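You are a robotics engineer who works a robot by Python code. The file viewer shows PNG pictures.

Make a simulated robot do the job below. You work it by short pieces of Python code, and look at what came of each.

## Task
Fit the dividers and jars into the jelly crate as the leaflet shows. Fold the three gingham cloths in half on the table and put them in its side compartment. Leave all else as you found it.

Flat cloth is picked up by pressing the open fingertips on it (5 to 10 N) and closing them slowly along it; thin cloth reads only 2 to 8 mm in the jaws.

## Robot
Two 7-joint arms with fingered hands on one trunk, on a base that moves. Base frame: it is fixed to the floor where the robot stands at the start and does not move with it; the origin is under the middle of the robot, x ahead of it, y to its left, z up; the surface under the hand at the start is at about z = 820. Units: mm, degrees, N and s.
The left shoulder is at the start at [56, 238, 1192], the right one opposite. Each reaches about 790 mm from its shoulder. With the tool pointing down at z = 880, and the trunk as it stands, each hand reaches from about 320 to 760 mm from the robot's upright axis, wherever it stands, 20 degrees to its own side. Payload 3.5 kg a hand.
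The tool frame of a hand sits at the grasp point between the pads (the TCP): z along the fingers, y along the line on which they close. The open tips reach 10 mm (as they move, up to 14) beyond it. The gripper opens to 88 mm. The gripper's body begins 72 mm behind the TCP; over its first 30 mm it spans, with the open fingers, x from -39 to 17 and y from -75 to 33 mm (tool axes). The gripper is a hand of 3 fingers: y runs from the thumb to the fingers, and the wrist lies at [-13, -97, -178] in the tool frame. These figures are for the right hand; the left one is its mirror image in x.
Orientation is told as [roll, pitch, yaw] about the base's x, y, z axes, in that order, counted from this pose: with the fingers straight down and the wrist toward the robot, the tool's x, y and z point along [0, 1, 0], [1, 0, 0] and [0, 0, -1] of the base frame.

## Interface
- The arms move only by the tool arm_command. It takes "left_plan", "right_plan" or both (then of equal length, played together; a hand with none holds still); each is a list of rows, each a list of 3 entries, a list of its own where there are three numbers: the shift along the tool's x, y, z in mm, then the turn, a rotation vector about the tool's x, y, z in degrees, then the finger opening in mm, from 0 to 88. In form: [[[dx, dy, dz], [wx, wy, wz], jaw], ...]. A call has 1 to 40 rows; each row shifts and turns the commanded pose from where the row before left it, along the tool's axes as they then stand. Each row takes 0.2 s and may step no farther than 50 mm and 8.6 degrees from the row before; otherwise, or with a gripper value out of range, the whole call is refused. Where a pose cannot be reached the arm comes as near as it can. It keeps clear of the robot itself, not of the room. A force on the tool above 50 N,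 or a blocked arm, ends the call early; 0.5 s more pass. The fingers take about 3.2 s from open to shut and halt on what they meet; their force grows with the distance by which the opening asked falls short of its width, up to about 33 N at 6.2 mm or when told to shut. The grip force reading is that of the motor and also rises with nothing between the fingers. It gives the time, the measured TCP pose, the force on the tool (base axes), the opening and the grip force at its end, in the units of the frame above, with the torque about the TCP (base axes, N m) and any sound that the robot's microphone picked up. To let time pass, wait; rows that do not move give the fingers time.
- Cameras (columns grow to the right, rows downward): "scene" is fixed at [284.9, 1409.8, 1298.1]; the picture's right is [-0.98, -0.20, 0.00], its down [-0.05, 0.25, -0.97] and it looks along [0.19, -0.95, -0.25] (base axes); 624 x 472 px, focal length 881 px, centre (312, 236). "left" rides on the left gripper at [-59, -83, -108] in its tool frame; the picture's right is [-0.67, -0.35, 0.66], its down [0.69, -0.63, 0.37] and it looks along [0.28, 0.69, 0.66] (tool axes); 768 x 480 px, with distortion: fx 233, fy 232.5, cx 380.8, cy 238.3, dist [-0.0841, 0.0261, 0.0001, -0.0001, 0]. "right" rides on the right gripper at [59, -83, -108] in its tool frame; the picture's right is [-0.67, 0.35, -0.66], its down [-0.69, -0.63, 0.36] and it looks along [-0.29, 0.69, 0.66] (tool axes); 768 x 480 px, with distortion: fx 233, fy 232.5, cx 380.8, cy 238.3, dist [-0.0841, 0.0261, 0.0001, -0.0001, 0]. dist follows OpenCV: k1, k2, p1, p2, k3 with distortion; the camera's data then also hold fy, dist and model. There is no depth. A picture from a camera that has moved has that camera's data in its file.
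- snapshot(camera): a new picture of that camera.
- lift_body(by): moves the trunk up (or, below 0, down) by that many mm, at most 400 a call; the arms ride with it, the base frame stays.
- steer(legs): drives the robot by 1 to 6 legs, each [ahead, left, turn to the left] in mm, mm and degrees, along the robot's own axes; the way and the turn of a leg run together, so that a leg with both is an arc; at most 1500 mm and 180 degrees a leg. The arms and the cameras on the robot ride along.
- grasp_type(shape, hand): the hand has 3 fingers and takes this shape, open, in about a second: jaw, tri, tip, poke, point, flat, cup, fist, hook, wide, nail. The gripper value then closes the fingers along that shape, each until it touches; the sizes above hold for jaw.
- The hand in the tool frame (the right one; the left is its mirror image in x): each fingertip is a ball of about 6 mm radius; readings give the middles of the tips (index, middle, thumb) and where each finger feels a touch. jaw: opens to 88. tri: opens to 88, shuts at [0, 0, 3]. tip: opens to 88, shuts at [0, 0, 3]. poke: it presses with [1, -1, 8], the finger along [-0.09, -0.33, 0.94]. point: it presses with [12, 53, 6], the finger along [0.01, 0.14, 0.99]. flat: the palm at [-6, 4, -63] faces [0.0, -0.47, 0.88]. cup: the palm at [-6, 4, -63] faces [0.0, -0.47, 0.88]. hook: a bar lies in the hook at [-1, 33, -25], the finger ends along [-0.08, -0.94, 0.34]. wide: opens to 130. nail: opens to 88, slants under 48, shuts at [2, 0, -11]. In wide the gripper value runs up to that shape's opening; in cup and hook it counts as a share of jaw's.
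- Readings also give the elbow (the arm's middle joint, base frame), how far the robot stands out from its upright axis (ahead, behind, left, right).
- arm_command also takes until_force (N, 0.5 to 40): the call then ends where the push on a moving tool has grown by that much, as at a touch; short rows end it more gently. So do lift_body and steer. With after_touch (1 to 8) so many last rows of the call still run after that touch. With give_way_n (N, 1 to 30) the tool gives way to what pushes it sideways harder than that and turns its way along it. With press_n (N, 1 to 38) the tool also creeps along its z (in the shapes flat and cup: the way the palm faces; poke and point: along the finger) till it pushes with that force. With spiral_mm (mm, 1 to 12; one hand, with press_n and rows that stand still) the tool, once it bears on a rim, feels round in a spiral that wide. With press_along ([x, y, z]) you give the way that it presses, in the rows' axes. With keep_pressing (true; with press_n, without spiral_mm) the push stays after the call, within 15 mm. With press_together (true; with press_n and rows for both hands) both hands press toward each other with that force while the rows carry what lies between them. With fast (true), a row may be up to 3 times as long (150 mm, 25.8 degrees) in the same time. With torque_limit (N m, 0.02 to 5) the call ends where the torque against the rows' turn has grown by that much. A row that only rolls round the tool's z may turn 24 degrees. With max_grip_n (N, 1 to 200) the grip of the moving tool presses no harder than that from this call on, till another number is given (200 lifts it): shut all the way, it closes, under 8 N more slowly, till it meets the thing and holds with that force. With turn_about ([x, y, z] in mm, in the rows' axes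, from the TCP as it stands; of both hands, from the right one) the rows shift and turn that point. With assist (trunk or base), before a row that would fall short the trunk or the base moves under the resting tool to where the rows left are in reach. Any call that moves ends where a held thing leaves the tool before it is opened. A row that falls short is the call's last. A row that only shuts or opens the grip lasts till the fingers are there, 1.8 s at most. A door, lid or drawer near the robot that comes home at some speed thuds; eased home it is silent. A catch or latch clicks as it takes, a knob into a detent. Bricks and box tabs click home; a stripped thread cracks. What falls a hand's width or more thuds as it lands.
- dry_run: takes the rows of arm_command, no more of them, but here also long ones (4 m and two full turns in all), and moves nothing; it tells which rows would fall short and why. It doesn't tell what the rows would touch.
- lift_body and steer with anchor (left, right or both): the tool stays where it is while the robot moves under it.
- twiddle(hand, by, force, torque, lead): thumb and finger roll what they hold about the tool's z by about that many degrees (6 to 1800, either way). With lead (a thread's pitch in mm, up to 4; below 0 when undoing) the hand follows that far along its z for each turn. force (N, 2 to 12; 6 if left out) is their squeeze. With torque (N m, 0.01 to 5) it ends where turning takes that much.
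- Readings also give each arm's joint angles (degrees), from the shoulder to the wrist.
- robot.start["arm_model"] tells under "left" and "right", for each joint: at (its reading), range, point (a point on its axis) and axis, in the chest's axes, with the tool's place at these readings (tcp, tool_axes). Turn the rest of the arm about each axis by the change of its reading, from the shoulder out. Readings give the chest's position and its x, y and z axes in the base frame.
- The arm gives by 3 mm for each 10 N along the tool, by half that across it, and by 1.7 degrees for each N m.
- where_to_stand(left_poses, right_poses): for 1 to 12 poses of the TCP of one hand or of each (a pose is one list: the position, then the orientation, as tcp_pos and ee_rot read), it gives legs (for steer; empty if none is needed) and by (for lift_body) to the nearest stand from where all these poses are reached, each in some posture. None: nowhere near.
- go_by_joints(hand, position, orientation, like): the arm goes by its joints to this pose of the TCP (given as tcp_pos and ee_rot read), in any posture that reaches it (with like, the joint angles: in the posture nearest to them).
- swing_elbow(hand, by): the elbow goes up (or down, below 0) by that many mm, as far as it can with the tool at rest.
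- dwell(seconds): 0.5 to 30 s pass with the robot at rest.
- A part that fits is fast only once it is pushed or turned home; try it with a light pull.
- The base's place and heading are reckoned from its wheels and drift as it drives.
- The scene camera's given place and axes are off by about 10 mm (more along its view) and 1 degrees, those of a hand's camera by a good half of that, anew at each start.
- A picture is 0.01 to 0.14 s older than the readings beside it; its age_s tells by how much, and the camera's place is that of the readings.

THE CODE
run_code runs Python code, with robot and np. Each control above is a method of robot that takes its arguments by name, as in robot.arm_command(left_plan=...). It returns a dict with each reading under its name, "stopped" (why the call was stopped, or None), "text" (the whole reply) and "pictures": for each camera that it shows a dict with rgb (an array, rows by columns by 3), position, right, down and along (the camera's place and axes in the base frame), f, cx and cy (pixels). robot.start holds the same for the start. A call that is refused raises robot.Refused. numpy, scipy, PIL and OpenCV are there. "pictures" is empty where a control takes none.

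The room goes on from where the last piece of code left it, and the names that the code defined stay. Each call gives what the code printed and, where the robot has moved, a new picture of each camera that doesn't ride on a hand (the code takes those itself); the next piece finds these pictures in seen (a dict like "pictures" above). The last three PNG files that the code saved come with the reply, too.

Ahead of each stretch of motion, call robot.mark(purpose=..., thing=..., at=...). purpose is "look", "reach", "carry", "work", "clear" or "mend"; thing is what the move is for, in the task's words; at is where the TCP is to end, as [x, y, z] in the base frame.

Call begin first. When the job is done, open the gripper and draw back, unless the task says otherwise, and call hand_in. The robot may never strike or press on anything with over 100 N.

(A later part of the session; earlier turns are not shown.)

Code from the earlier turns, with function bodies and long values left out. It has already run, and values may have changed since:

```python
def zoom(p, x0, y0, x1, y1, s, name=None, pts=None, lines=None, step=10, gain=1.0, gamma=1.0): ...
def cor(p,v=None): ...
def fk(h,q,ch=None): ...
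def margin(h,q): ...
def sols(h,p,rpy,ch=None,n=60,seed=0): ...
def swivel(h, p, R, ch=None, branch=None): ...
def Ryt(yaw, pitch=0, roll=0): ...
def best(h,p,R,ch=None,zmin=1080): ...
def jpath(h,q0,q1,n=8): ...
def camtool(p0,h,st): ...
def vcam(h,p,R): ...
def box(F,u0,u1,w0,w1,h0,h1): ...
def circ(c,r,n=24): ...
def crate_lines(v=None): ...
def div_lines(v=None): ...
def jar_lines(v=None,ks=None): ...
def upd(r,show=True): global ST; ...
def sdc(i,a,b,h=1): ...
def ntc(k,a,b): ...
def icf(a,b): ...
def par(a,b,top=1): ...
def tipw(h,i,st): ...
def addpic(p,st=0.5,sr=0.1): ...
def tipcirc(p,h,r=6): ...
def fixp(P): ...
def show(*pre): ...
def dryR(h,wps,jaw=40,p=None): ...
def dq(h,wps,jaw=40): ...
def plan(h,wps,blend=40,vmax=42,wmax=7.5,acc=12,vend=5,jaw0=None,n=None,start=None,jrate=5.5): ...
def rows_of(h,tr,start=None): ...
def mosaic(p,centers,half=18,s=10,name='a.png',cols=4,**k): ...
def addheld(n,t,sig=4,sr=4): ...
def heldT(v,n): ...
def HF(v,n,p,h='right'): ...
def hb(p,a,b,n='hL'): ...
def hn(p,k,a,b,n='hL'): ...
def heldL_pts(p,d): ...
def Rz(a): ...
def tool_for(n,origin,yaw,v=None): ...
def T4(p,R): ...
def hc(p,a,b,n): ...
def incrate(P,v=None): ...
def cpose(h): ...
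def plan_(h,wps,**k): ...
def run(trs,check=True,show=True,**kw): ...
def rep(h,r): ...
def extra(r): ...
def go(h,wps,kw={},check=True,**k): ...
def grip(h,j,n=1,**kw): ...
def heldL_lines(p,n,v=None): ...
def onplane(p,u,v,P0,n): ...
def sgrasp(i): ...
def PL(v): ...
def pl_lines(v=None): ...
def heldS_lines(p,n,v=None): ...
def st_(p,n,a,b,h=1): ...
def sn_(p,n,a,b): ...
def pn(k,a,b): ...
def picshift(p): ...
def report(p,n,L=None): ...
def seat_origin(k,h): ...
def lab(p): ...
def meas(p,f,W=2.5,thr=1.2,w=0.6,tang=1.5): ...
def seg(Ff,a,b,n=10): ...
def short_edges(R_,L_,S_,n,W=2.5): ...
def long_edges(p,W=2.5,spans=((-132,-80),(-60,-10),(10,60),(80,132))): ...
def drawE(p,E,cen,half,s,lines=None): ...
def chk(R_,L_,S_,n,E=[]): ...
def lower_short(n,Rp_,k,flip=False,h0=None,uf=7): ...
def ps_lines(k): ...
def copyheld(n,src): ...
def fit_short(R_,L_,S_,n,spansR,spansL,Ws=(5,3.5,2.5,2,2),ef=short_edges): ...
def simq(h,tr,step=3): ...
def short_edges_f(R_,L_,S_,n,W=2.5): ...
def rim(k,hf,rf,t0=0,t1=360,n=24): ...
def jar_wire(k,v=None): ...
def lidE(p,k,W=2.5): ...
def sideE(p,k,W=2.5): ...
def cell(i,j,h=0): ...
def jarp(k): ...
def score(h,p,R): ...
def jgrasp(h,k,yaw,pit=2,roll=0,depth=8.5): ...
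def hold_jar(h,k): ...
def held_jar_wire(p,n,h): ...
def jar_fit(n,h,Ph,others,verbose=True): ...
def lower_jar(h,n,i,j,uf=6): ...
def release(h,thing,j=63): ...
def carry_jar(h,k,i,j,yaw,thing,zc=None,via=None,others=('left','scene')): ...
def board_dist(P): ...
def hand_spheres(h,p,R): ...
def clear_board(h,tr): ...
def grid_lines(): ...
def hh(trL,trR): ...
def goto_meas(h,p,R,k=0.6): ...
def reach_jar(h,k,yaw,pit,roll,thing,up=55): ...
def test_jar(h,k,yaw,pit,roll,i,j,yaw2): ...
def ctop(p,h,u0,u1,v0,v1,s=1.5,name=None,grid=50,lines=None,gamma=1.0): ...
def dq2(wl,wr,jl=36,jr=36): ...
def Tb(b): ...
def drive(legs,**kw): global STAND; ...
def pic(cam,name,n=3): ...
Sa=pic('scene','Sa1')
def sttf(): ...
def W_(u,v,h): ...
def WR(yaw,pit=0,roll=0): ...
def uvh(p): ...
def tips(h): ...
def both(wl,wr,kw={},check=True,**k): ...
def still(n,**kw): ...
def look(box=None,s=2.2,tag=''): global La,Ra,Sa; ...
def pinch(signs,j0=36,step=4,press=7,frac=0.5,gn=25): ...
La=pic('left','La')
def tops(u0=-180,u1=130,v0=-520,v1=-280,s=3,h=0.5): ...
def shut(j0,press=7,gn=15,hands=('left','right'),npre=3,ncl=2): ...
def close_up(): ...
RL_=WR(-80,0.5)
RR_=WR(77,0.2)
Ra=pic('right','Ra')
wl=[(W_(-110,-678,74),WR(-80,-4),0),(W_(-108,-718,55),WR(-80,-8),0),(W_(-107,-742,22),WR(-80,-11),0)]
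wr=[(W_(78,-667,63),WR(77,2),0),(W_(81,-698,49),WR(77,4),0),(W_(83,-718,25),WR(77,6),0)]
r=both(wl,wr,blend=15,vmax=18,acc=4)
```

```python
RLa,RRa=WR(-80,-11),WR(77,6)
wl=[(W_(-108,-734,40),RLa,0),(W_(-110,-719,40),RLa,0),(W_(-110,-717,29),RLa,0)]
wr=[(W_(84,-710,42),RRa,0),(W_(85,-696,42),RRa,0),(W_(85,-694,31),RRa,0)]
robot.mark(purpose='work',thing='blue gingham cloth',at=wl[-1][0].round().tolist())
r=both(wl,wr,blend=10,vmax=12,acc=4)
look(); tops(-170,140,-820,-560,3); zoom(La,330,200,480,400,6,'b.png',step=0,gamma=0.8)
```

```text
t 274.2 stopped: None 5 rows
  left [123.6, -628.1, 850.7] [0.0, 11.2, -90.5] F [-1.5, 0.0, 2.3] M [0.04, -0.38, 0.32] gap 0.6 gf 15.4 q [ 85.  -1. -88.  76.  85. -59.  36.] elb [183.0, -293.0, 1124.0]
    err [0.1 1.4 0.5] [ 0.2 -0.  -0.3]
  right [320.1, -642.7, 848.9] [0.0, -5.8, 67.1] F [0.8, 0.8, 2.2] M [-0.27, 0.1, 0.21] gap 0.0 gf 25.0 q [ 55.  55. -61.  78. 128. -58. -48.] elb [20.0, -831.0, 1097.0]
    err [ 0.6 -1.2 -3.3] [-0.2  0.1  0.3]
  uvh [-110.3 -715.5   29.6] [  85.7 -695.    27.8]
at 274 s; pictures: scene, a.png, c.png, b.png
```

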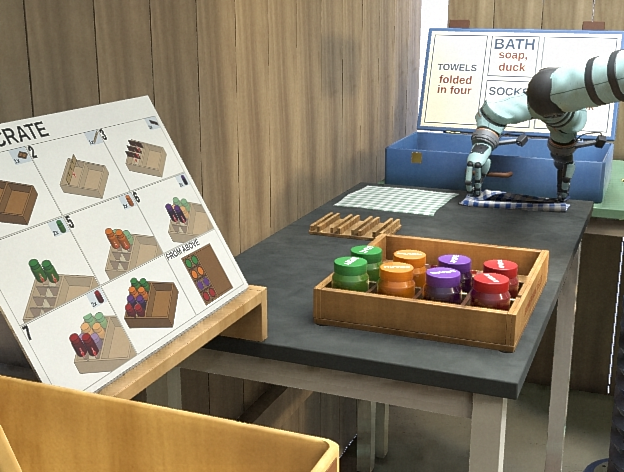

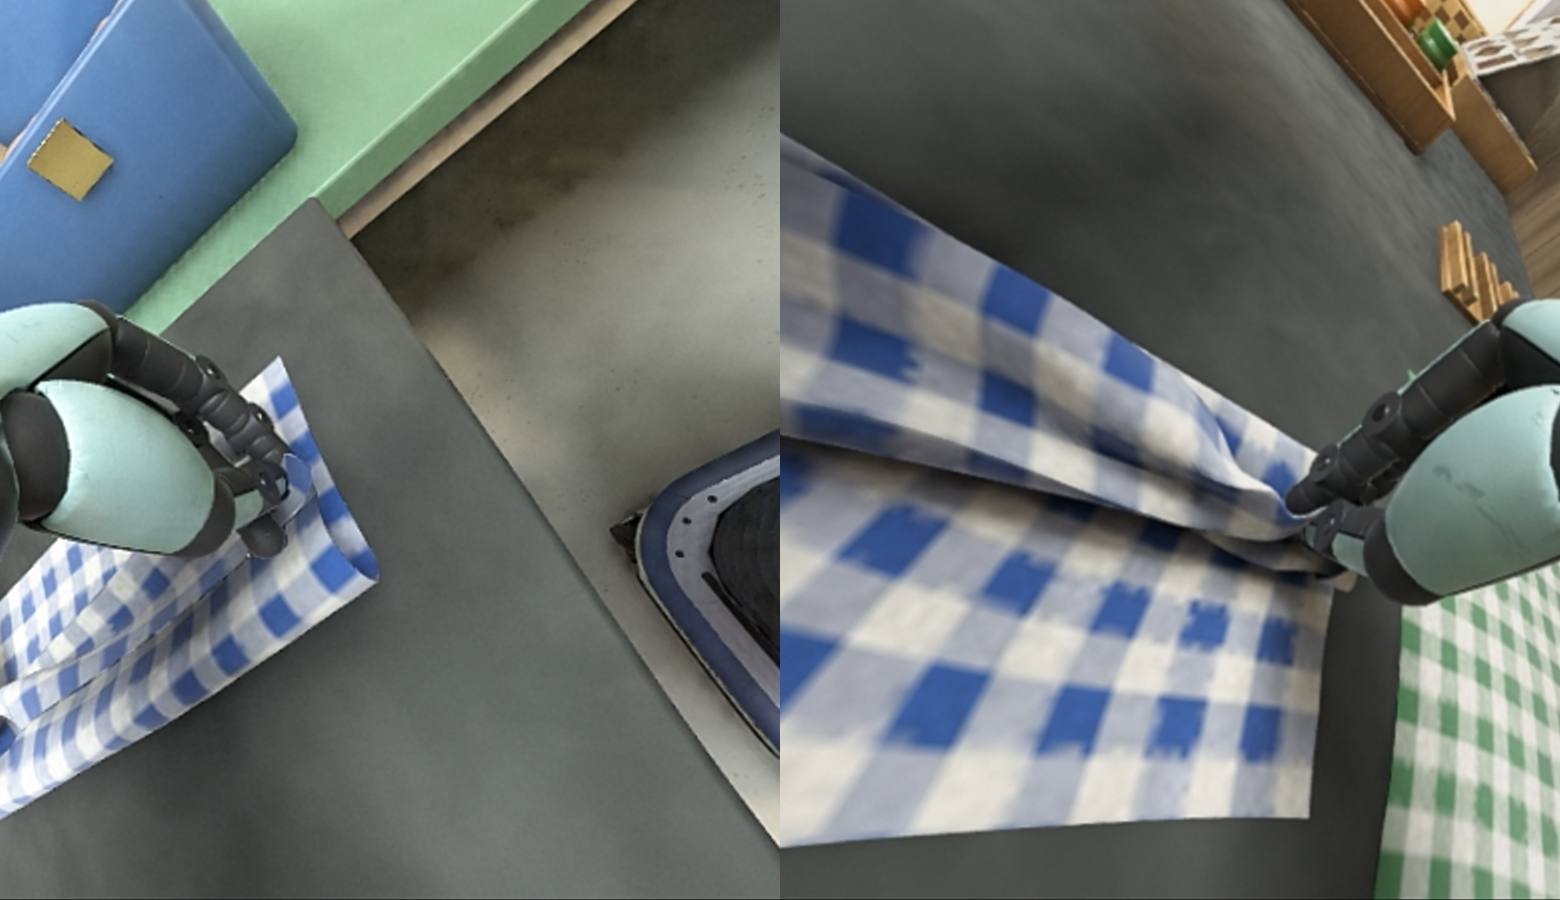

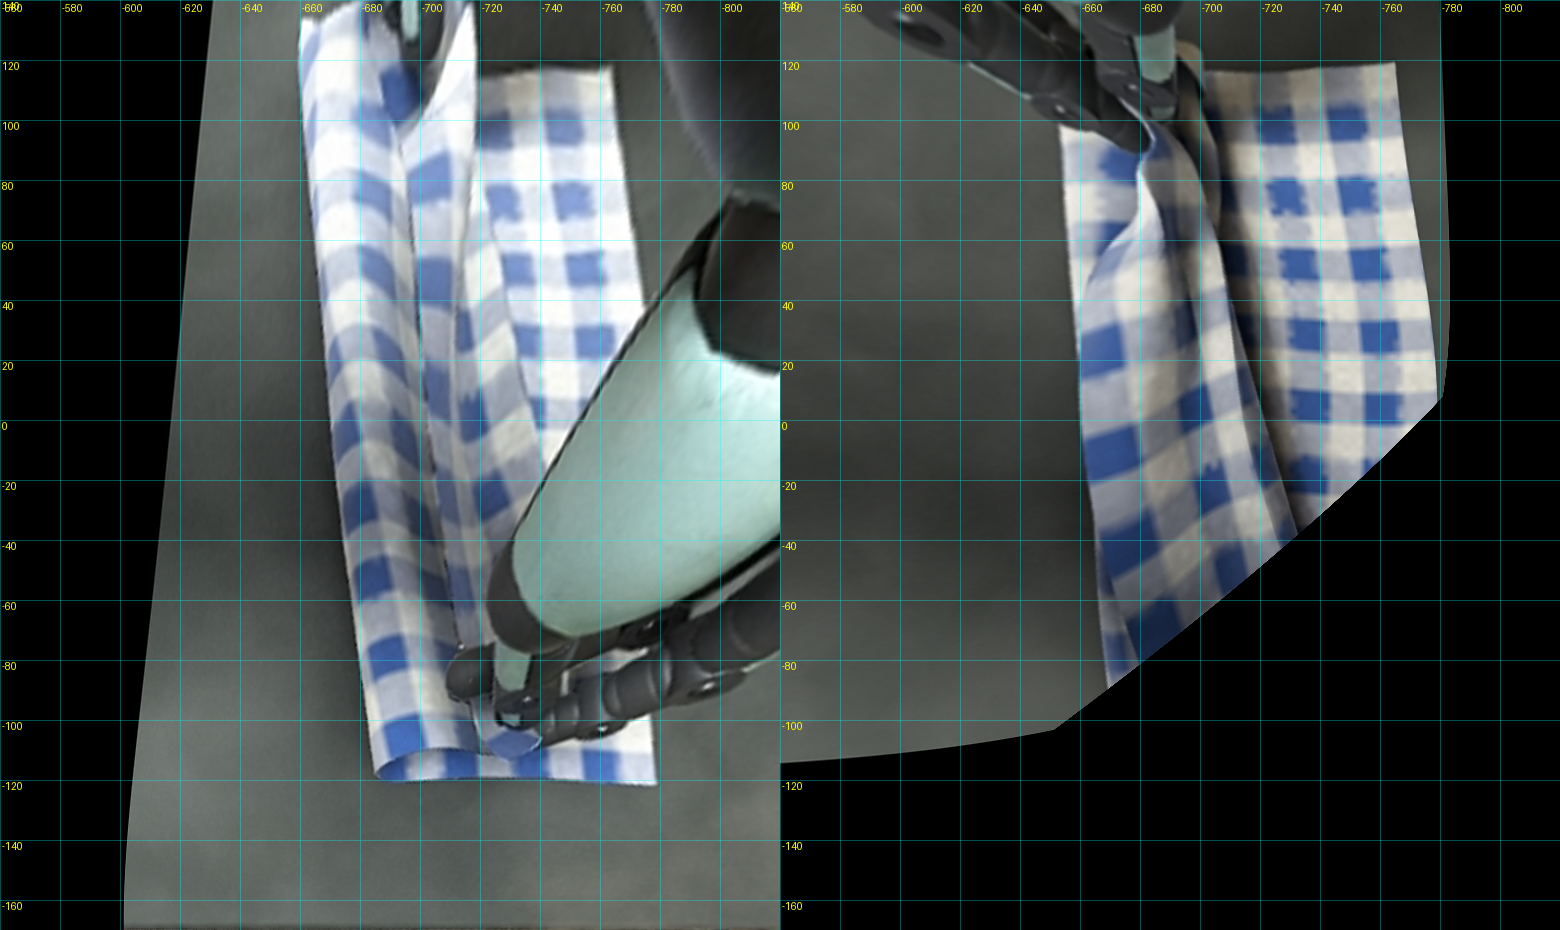

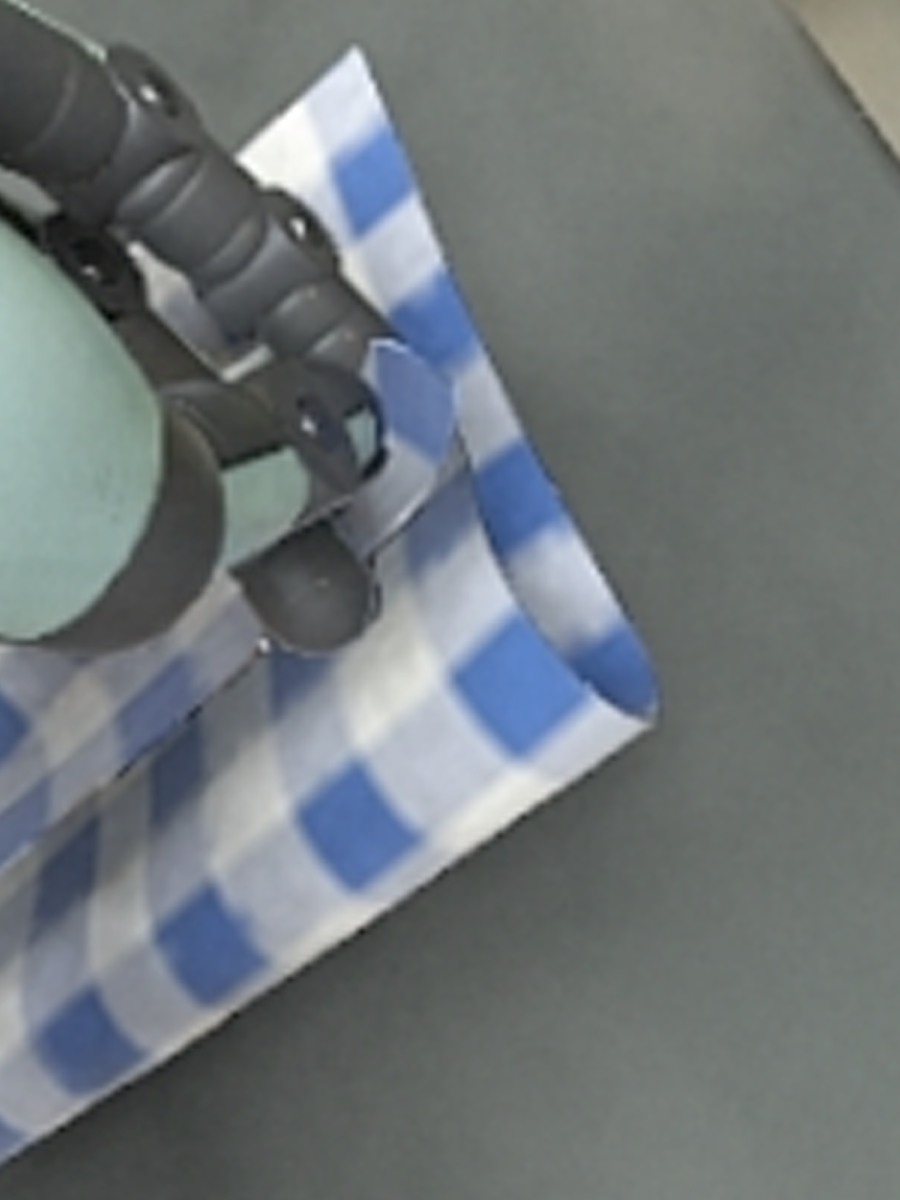

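```python
trL=[(W_(-110,v,h),RLa,36) for v,h in [(-719,29),(-722,29),(-725,29),(-729,29),(-733,29),(-737,30),(-741,31),(-744,32)]]
trR=[(W_(86,v,h),RRa,36) for v,h in [(-695,31),(-697,31),(-700,31),(-704,31),(-709,31),(-714,32),(-719,33),(-723,34)]]
robot.mark(purpose='work',thing='blue gingham cloth',at=trL[-1][0].round().tolist())
r=run({'left':trL,'right':trR})
look(); tops(-170,140,-820,-560,3)
```

```text
t 276.8 stopped: None 8 rows
  left [118.8, -654.8, 853.2] [-0.1, 11.2, -90.5] F [-0.5, 0.3, 1.4] M [-0.14, -0.1, -0.06] gap 35.3 gf 0.2 q [ 86.  -7. -87.  68.  88. -60.  32.] elb [166.0, -316.0, 1122.0]
    err [0.1 1.3 0. ] [ 0.2  0.1 -0.2]
  right [316.2, -670.3, 852.9] [0.0, -5.8, 67.1] F [1.9, 0.0, 0.9] M [-0.14, 0.32, 0.3] gap 36.3 gf 0.0 q [ 54.  57. -59.  77. 131. -61. -51.] elb [10.0, -839.0, 1100.0]
    err [ 0.9 -0.1 -2.3] [-0.2  0.1  0.3]
at 277 s; pictures: scene, a.png, b.png, c.png
```

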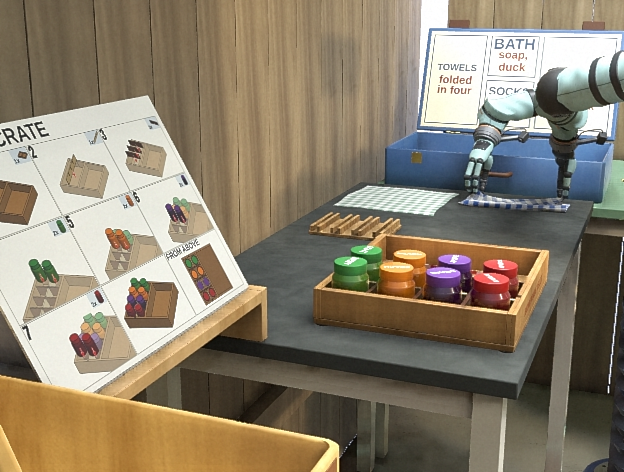

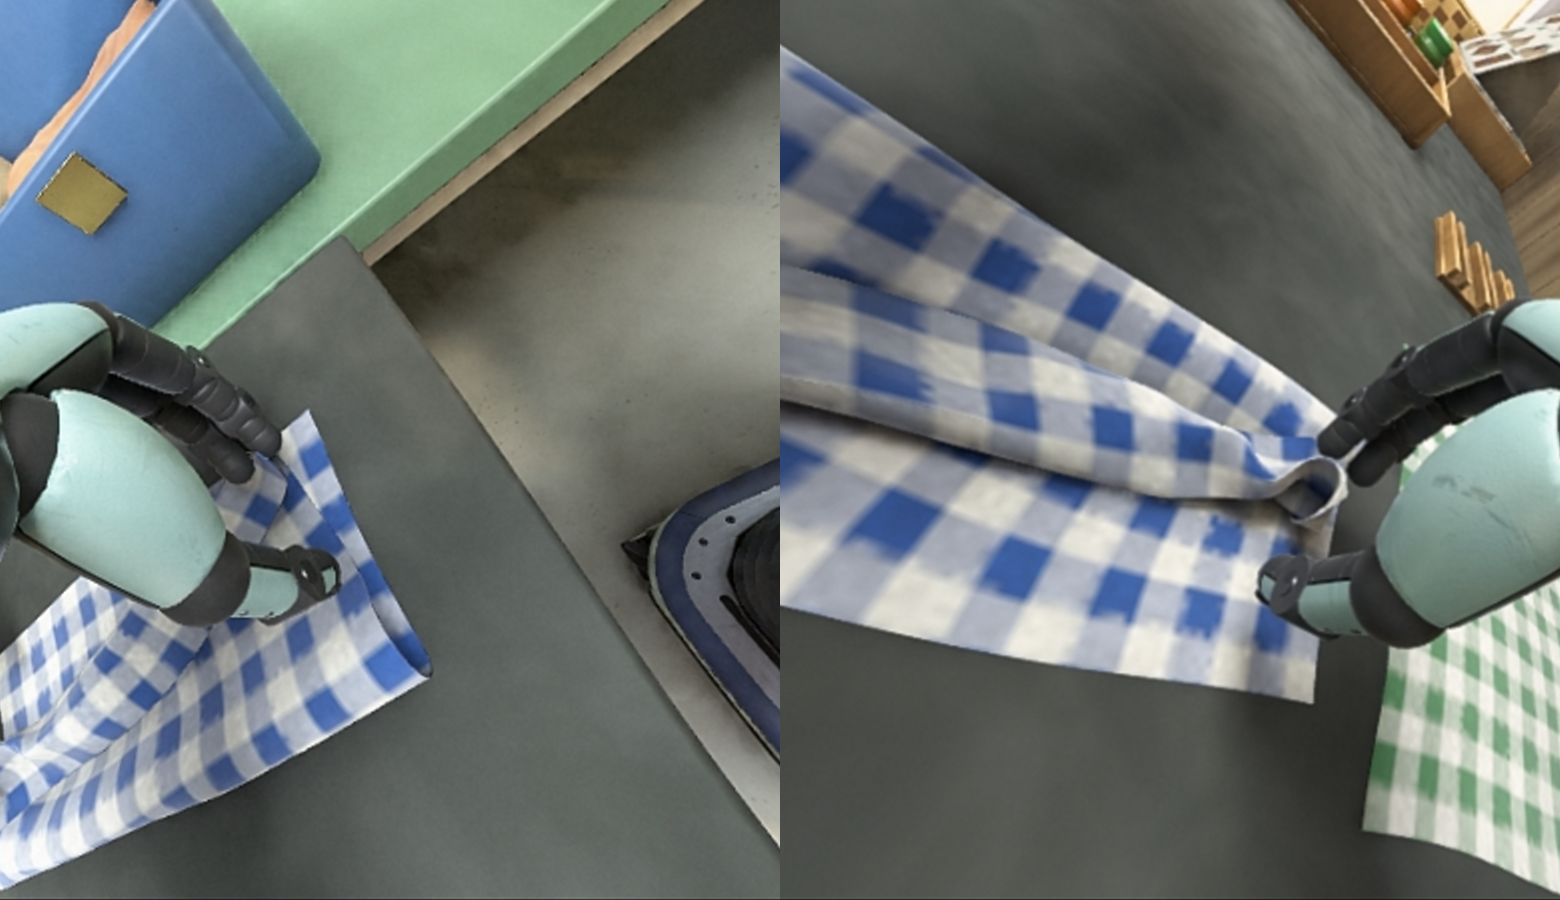

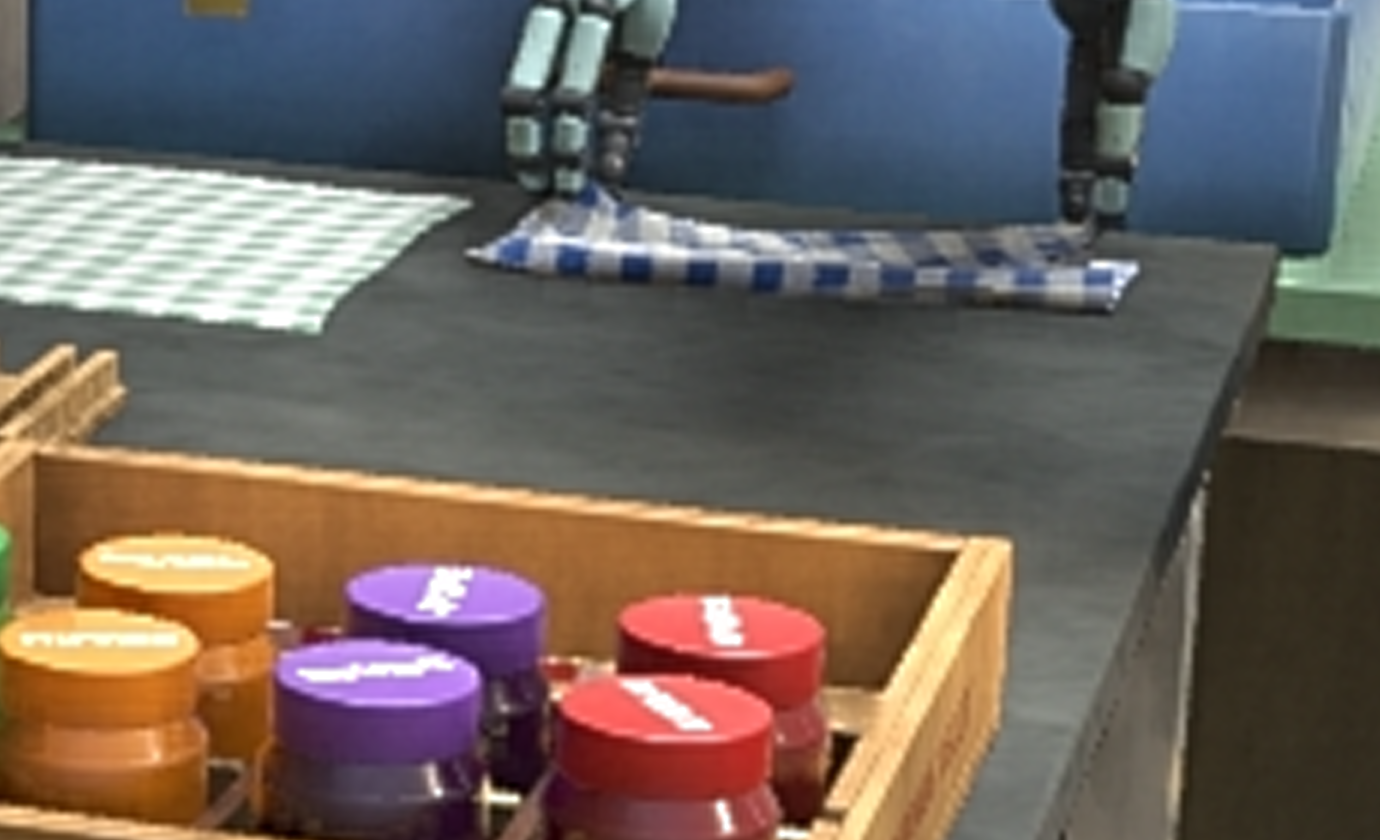

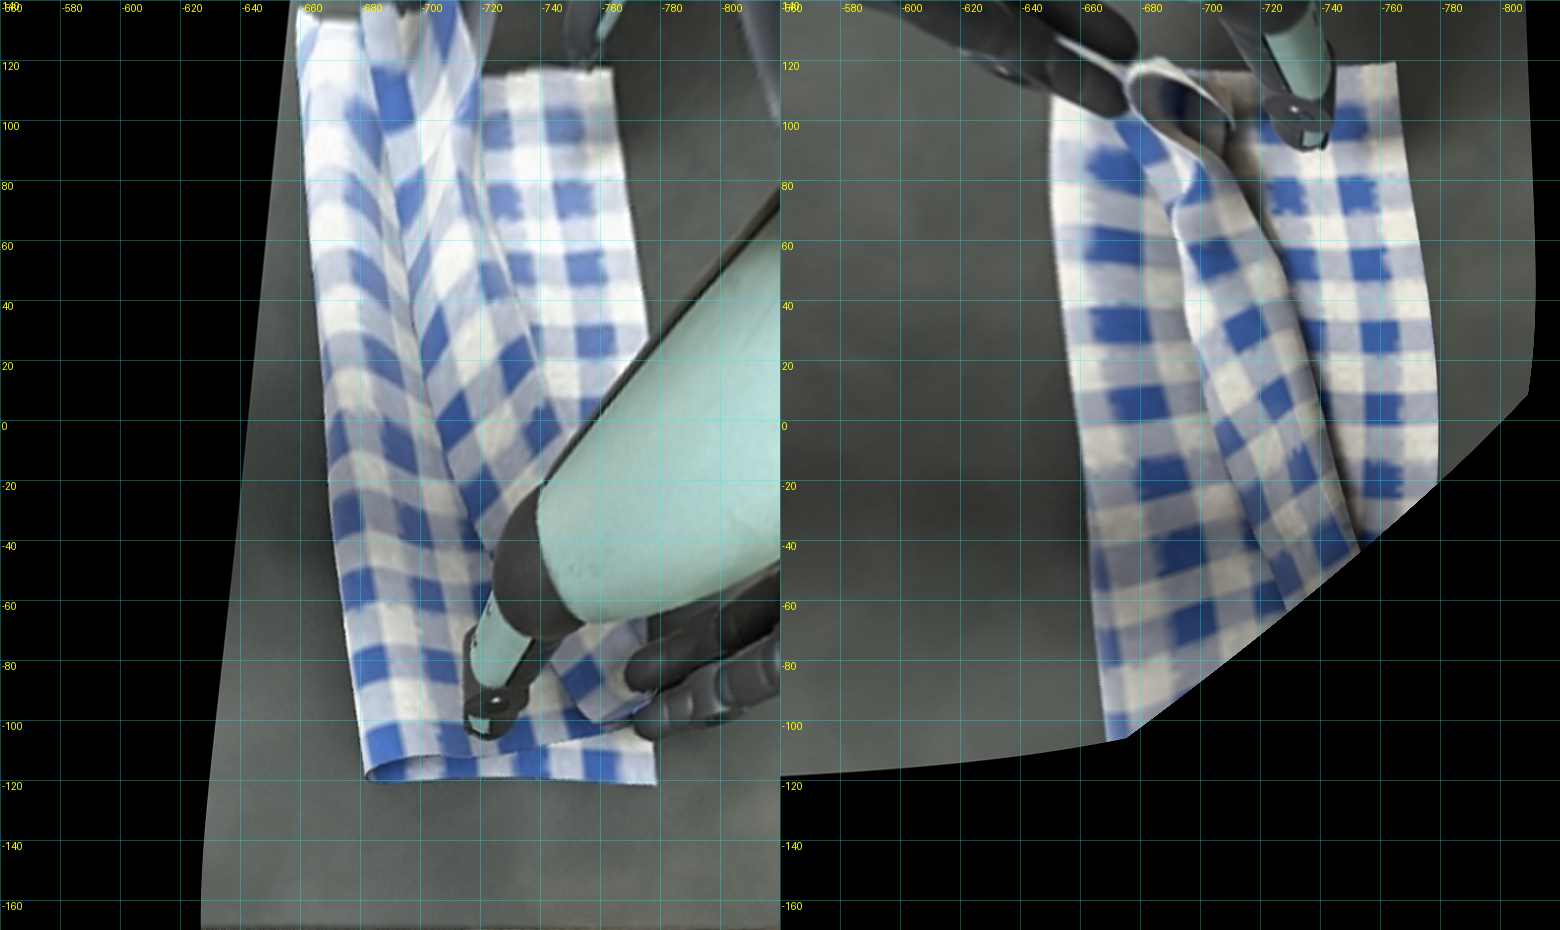

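```python
zoom(Ra,230,190,400,320,8,'a.png',step=10,gamma=0.8); zoom(La,200,200,480,480,4.5,'b.png',step=10,gamma=0.8); zoom(Sa,440,170,590,230,10,'c.png',step=5,gamma=0.8)
print(incrate(cor(La)['position']),incrate(cor(Ra)['position'])); print(tips('left').round(),tips('right').round())
```

```text
[-173.  -694.   149.9] [  17.2 -794.9  124.8]
[[-112. -766.   24.]
 [ -98. -765.   25.]
 [-114. -718.   35.]] [[  87. -698.   30.]
 [ 101. -702.   31.]
 [  81. -747.   27.]]
at 277 s; pictures: a.png, b.png, c.png
```

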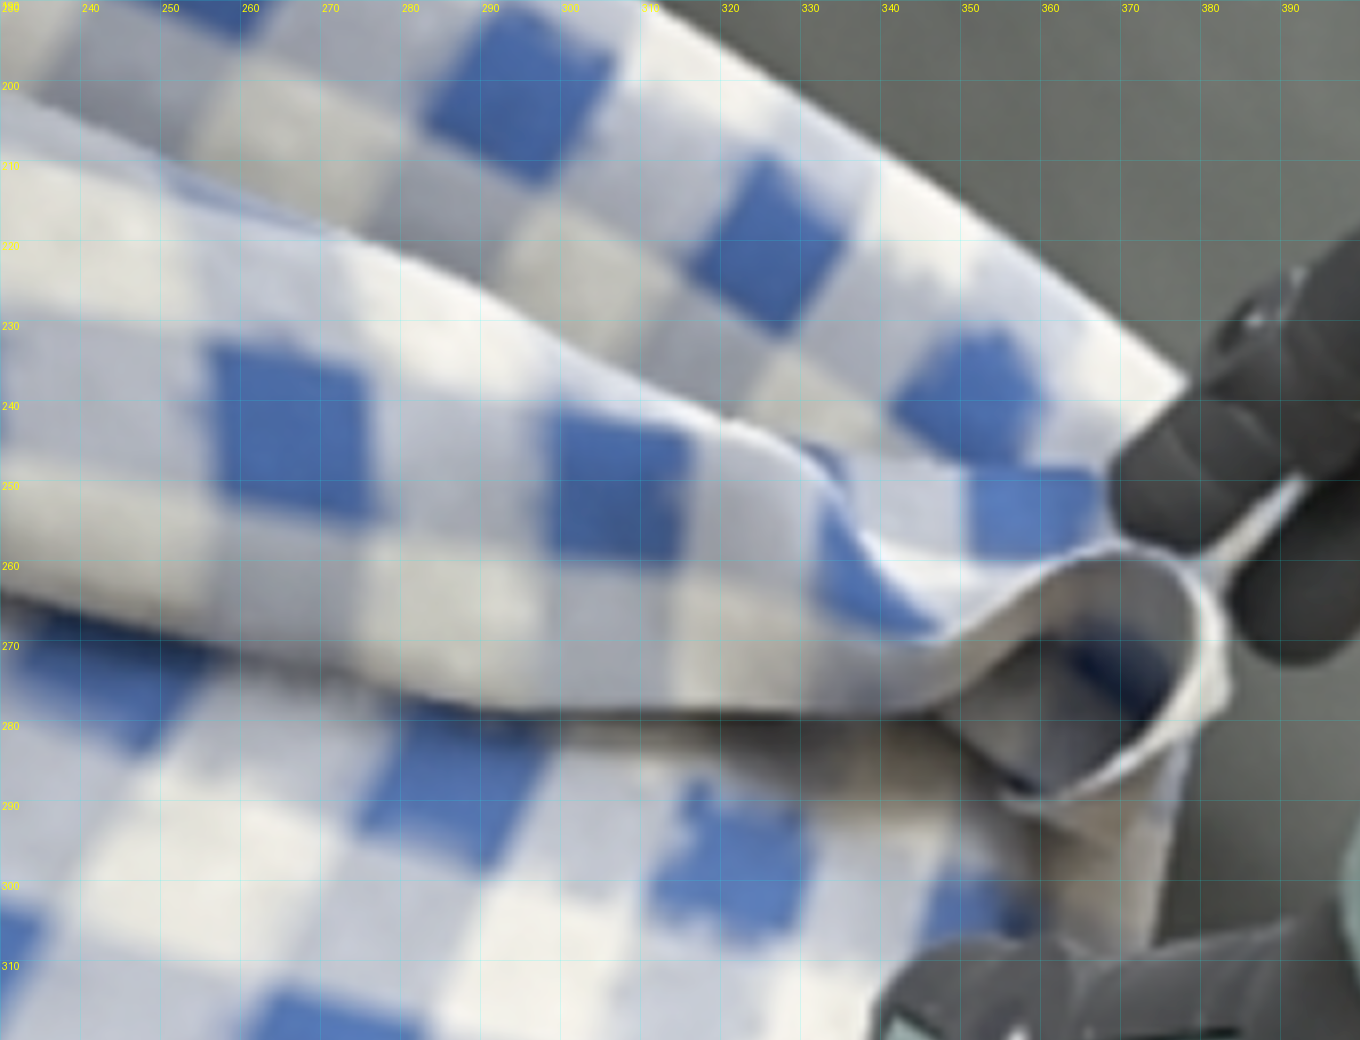

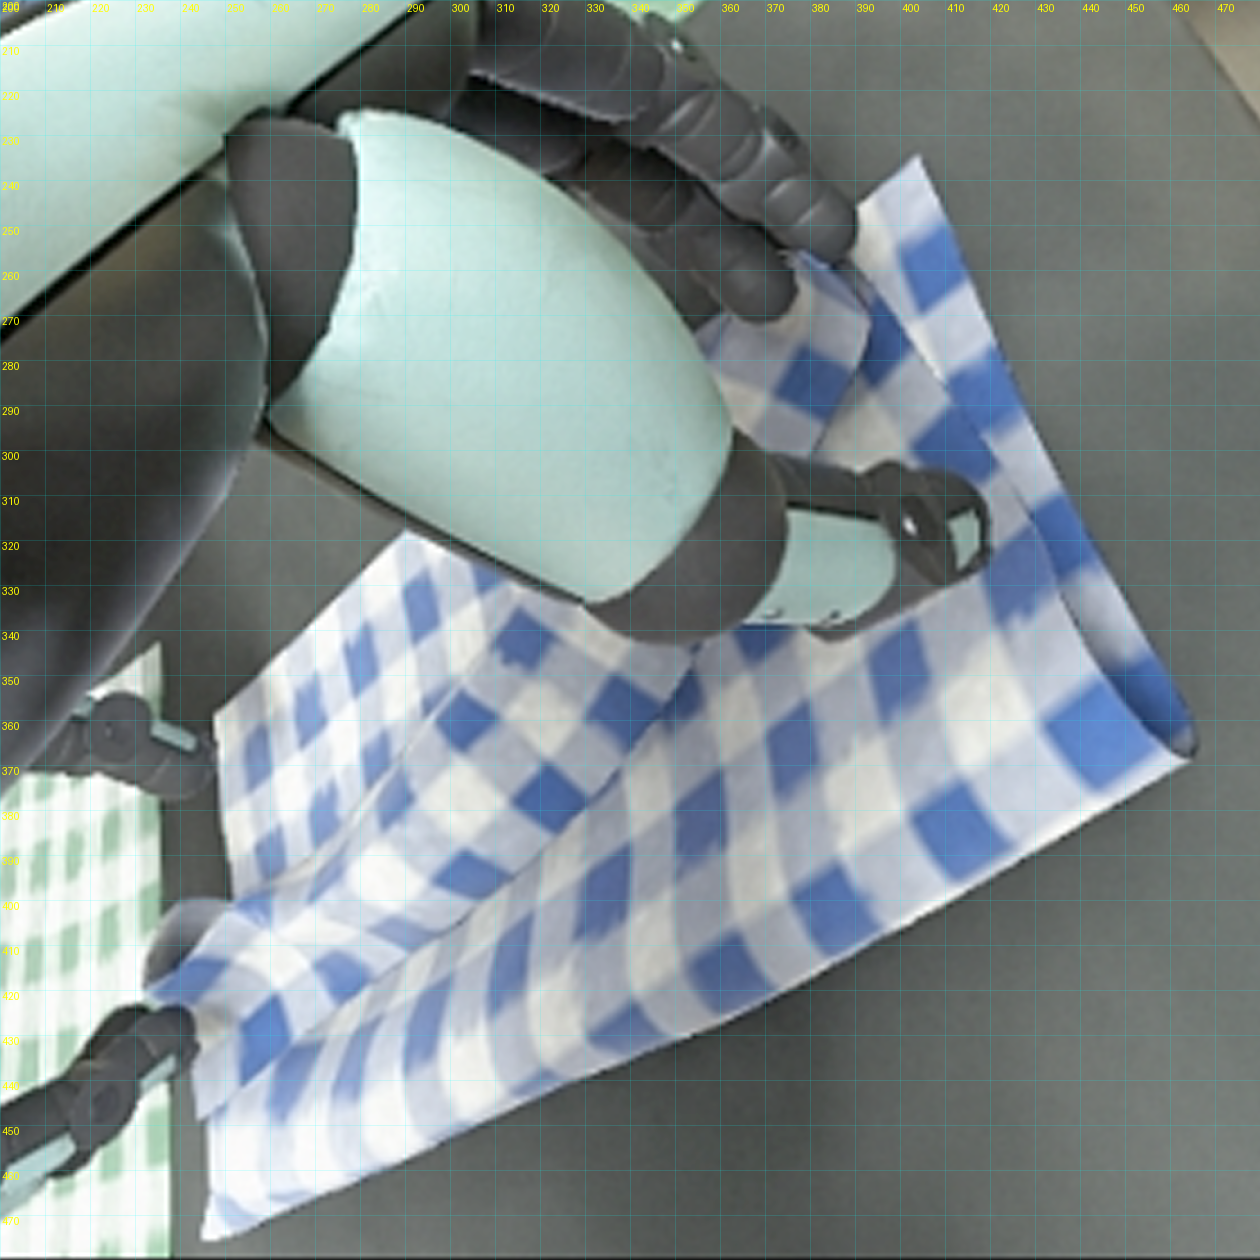

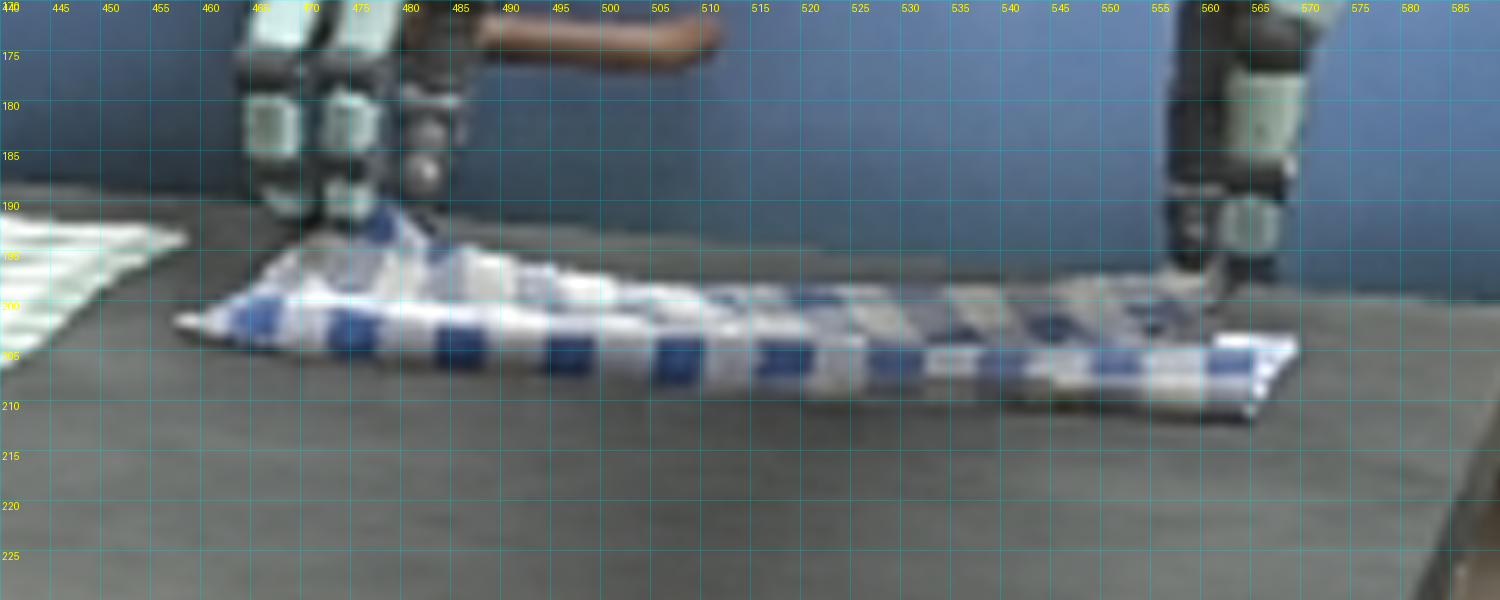

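```python
def Fp(h,u,v,hh_,R,j):
    s=1 if h=='right' else -1
    return W_(u,v,hh_)-R@np.array([-2*s,j/2+6.3,3.5])
RLs=WR(-82,-14); RRs=WR(80,-3)
jl,jr=54,36
eL=np.array([0,-1.3,0]); eR=np.array([0,0,2.6])
def FL(u,v,h): return Fp('left',u,v-1.3,h,RLs,jl)
def FR(u,v,h): return Fp('right',u-0.8,v,h+2.6,RRs,jr)
wl1=[(W_(-105,-740,46),RLa,40),(FL(-52,-712,38),RLs,jl),(FL(-44,-710,22),RLs,jl)]
wr1=[(W_(86,-718,43),None,36),(FR(82,-682,36),RRs,jr),(FR(79,-679,22),RRs,jr)]
wl2=[(FL(-44,-718,13.5),RLs,jl),(FL(-44,-730,12.5),RLs,jl),(FL(-44,-783,12.5),RLs,jl),(FL(-44,-792,22),RLs,jl),(FL(-48,-788,44),RLs,jl)]
wr2=[(FR(79,-686,16),RRs,jr),(FR(79,-704,13.5),RRs,jr),(FR(79,-758,13),RRs,jr),(FR(79,-767,23),RRs,jr),(FR(80,-763,45),RRs,jr)]
wr1[0]=(wr1[0][0],WR(78,3),36)
print(dq2([(w[0],w[1]) for w in wl1+wl2],[(w[0],w[1]) for w in wr1+wr2]))
print([round(hh([a],[b])) for a,b in zip(wl1+wl2,wr1+wr2)])
for c,r_ in hand_spheres('right',wr2[3][0],RRs): print(uvh(c).round(),r_)
```

```text
left hand would fall short: row 6, 7, 8 (row 6: the arm would meet the robot's body; short by 8.0 mm and 0.0 degrees; the last pose is in reach with the trunk moved by -5
[55, 34, 28, 29, 33, 34, 34, 36]
[  79. -751.   28.] 15
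[  65. -830.   33.] 12
[  84. -750.   73.] 22
[  64. -832.   73.] 18
[  82. -788.  110.] 32
[  76. -831.  138.] 40
[  75. -850.  169.] 48
[  70. -879.  213.] 55
[   0. -856.  143.] 25
at 277 s; pictures: scene
```

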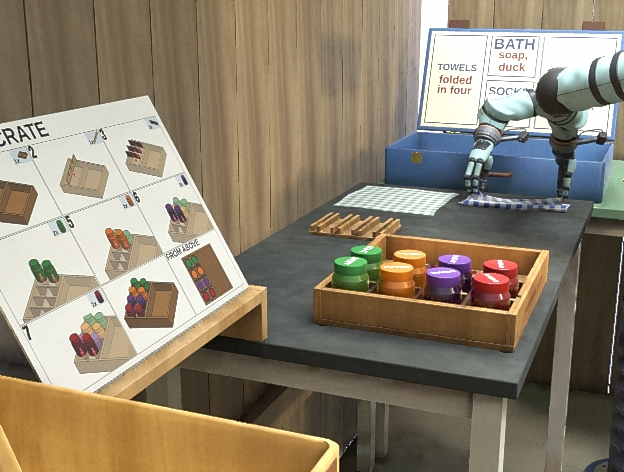

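```python
def FL2(u,v,h,R,j): return Fp('left',u,v-1.3,h,R,j)
for yl,p0,p1,j in [(-82,-12,-5,60),(-88,-12,-8,60),(-88,-12,-5,66),(-82,-10,-2,66)]:
    R0,R1=WR(yl,p0),WR(yl,p1)
    wl1=[(W_(-105,-740,46),RLa,40),(FL2(-52,-712,38,R0,j),R0,j),(FL2(-44,-710,22,R0,j),R0,j)]
    wl2=[(FL2(-44,-718,13.5,R0,j),R0,j),(FL2(-44,-745,12.5,R0,j),R0,j),(FL2(-44,-783,12.5,R1,j),R1,j),(FL2(-44,-792,22,R1,j),R1,j),(FL2(-48,-788,44,R1,j),R1,j)]
    print(yl,p0,p1,j,dq2([(w[0],w[1]) for w in wl1+wl2],[(w[0],w[1]) for w in wr1+wr2]),[round(hh([a],[b])) for a,b in zip(wl1+wl2,wr1+wr2)])
```

```text
-82 -12 -5 60 every row is in reach [55, 39, 34, 34, 26, 50, 50, 52]
-88 -12 -8 60 every row is in reach [55, 38, 32, 32, 24, 43, 44, 46]
-88 -12 -5 66 every row is in reach [55, 40, 35, 35, 27, 51, 51, 53]
-82 -10 -2 66 every row is in reach [55, 44, 39, 39, 31, 56, 56, 58]
at 277 s; pictures: scene
```

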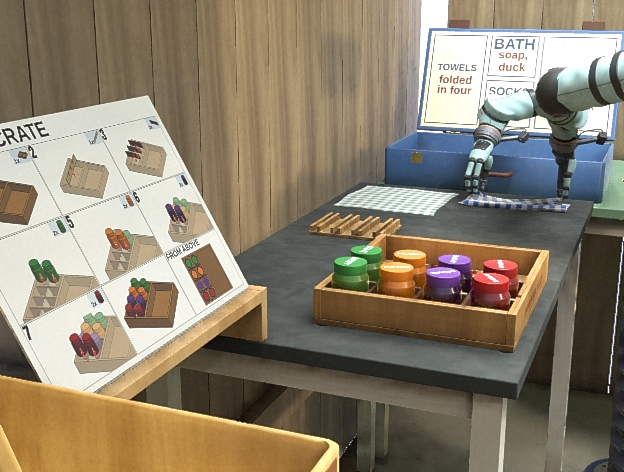

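```python
j=60; R0,R1=WR(-82,-12),WR(-82,-6)
wl1=[(W_(-105,-740,46),RLa,42),(FL2(-52,-712,38,R0,j),R0,j),(FL2(-44,-710,21,R0,j),R0,j)]
robot.mark(purpose='mend',thing='blue gingham cloth',at=wl1[-1][0].round().tolist())
r=both(wl1,wr1,blend=15,vmax=25,acc=6)
print(tips('left').round(1),tips('right').round(1))
look(); tops(-170,140,-820,-560,3)
```

```text
t 278.9 stopped: None 8 rows
  left [189.2, -599.3, 853.3] [0.2, 12.1, -91.9] F [-1.0, 1.1, 1.0] M [-0.38, -0.13, 0.16] gap 60.5 gf 0.0 q [ 83.   5. -85.  73.  92. -61.  21.] elb [199.0, -262.0, 1121.0]
    err [0.4 1.5 0.1] [ 0.1 -0.2  0.3]
  right [305.8, -647.7, 848.4] [0.1, 3.1, 69.7] F [2.0, 0.6, -0.4] M [-0.05, 0.36, 0.36] gap 36.3 gf 0.0 q [ 59.  56. -66.  82. 121. -61. -39.] elb [27.0, -832.0, 1114.0]
    err [ 0.6 -0.2 -2.2] [-0.1  0.1 -0.1]
  uvh [ -50.8 -675.5   32.2] [  72.5 -702.4   27.3]
[[ -50.9 -709.9   21.3]
 [ -35.7 -708.3   21.1]
 [ -56.8 -639.8   36.9]] [[  71.6 -677.8   22.2]
 [  85.4 -681.1   22.8]
 [  68.1 -727.5   26.2]]
at 279 s; pictures: scene, a.png, b.png, c.png
```

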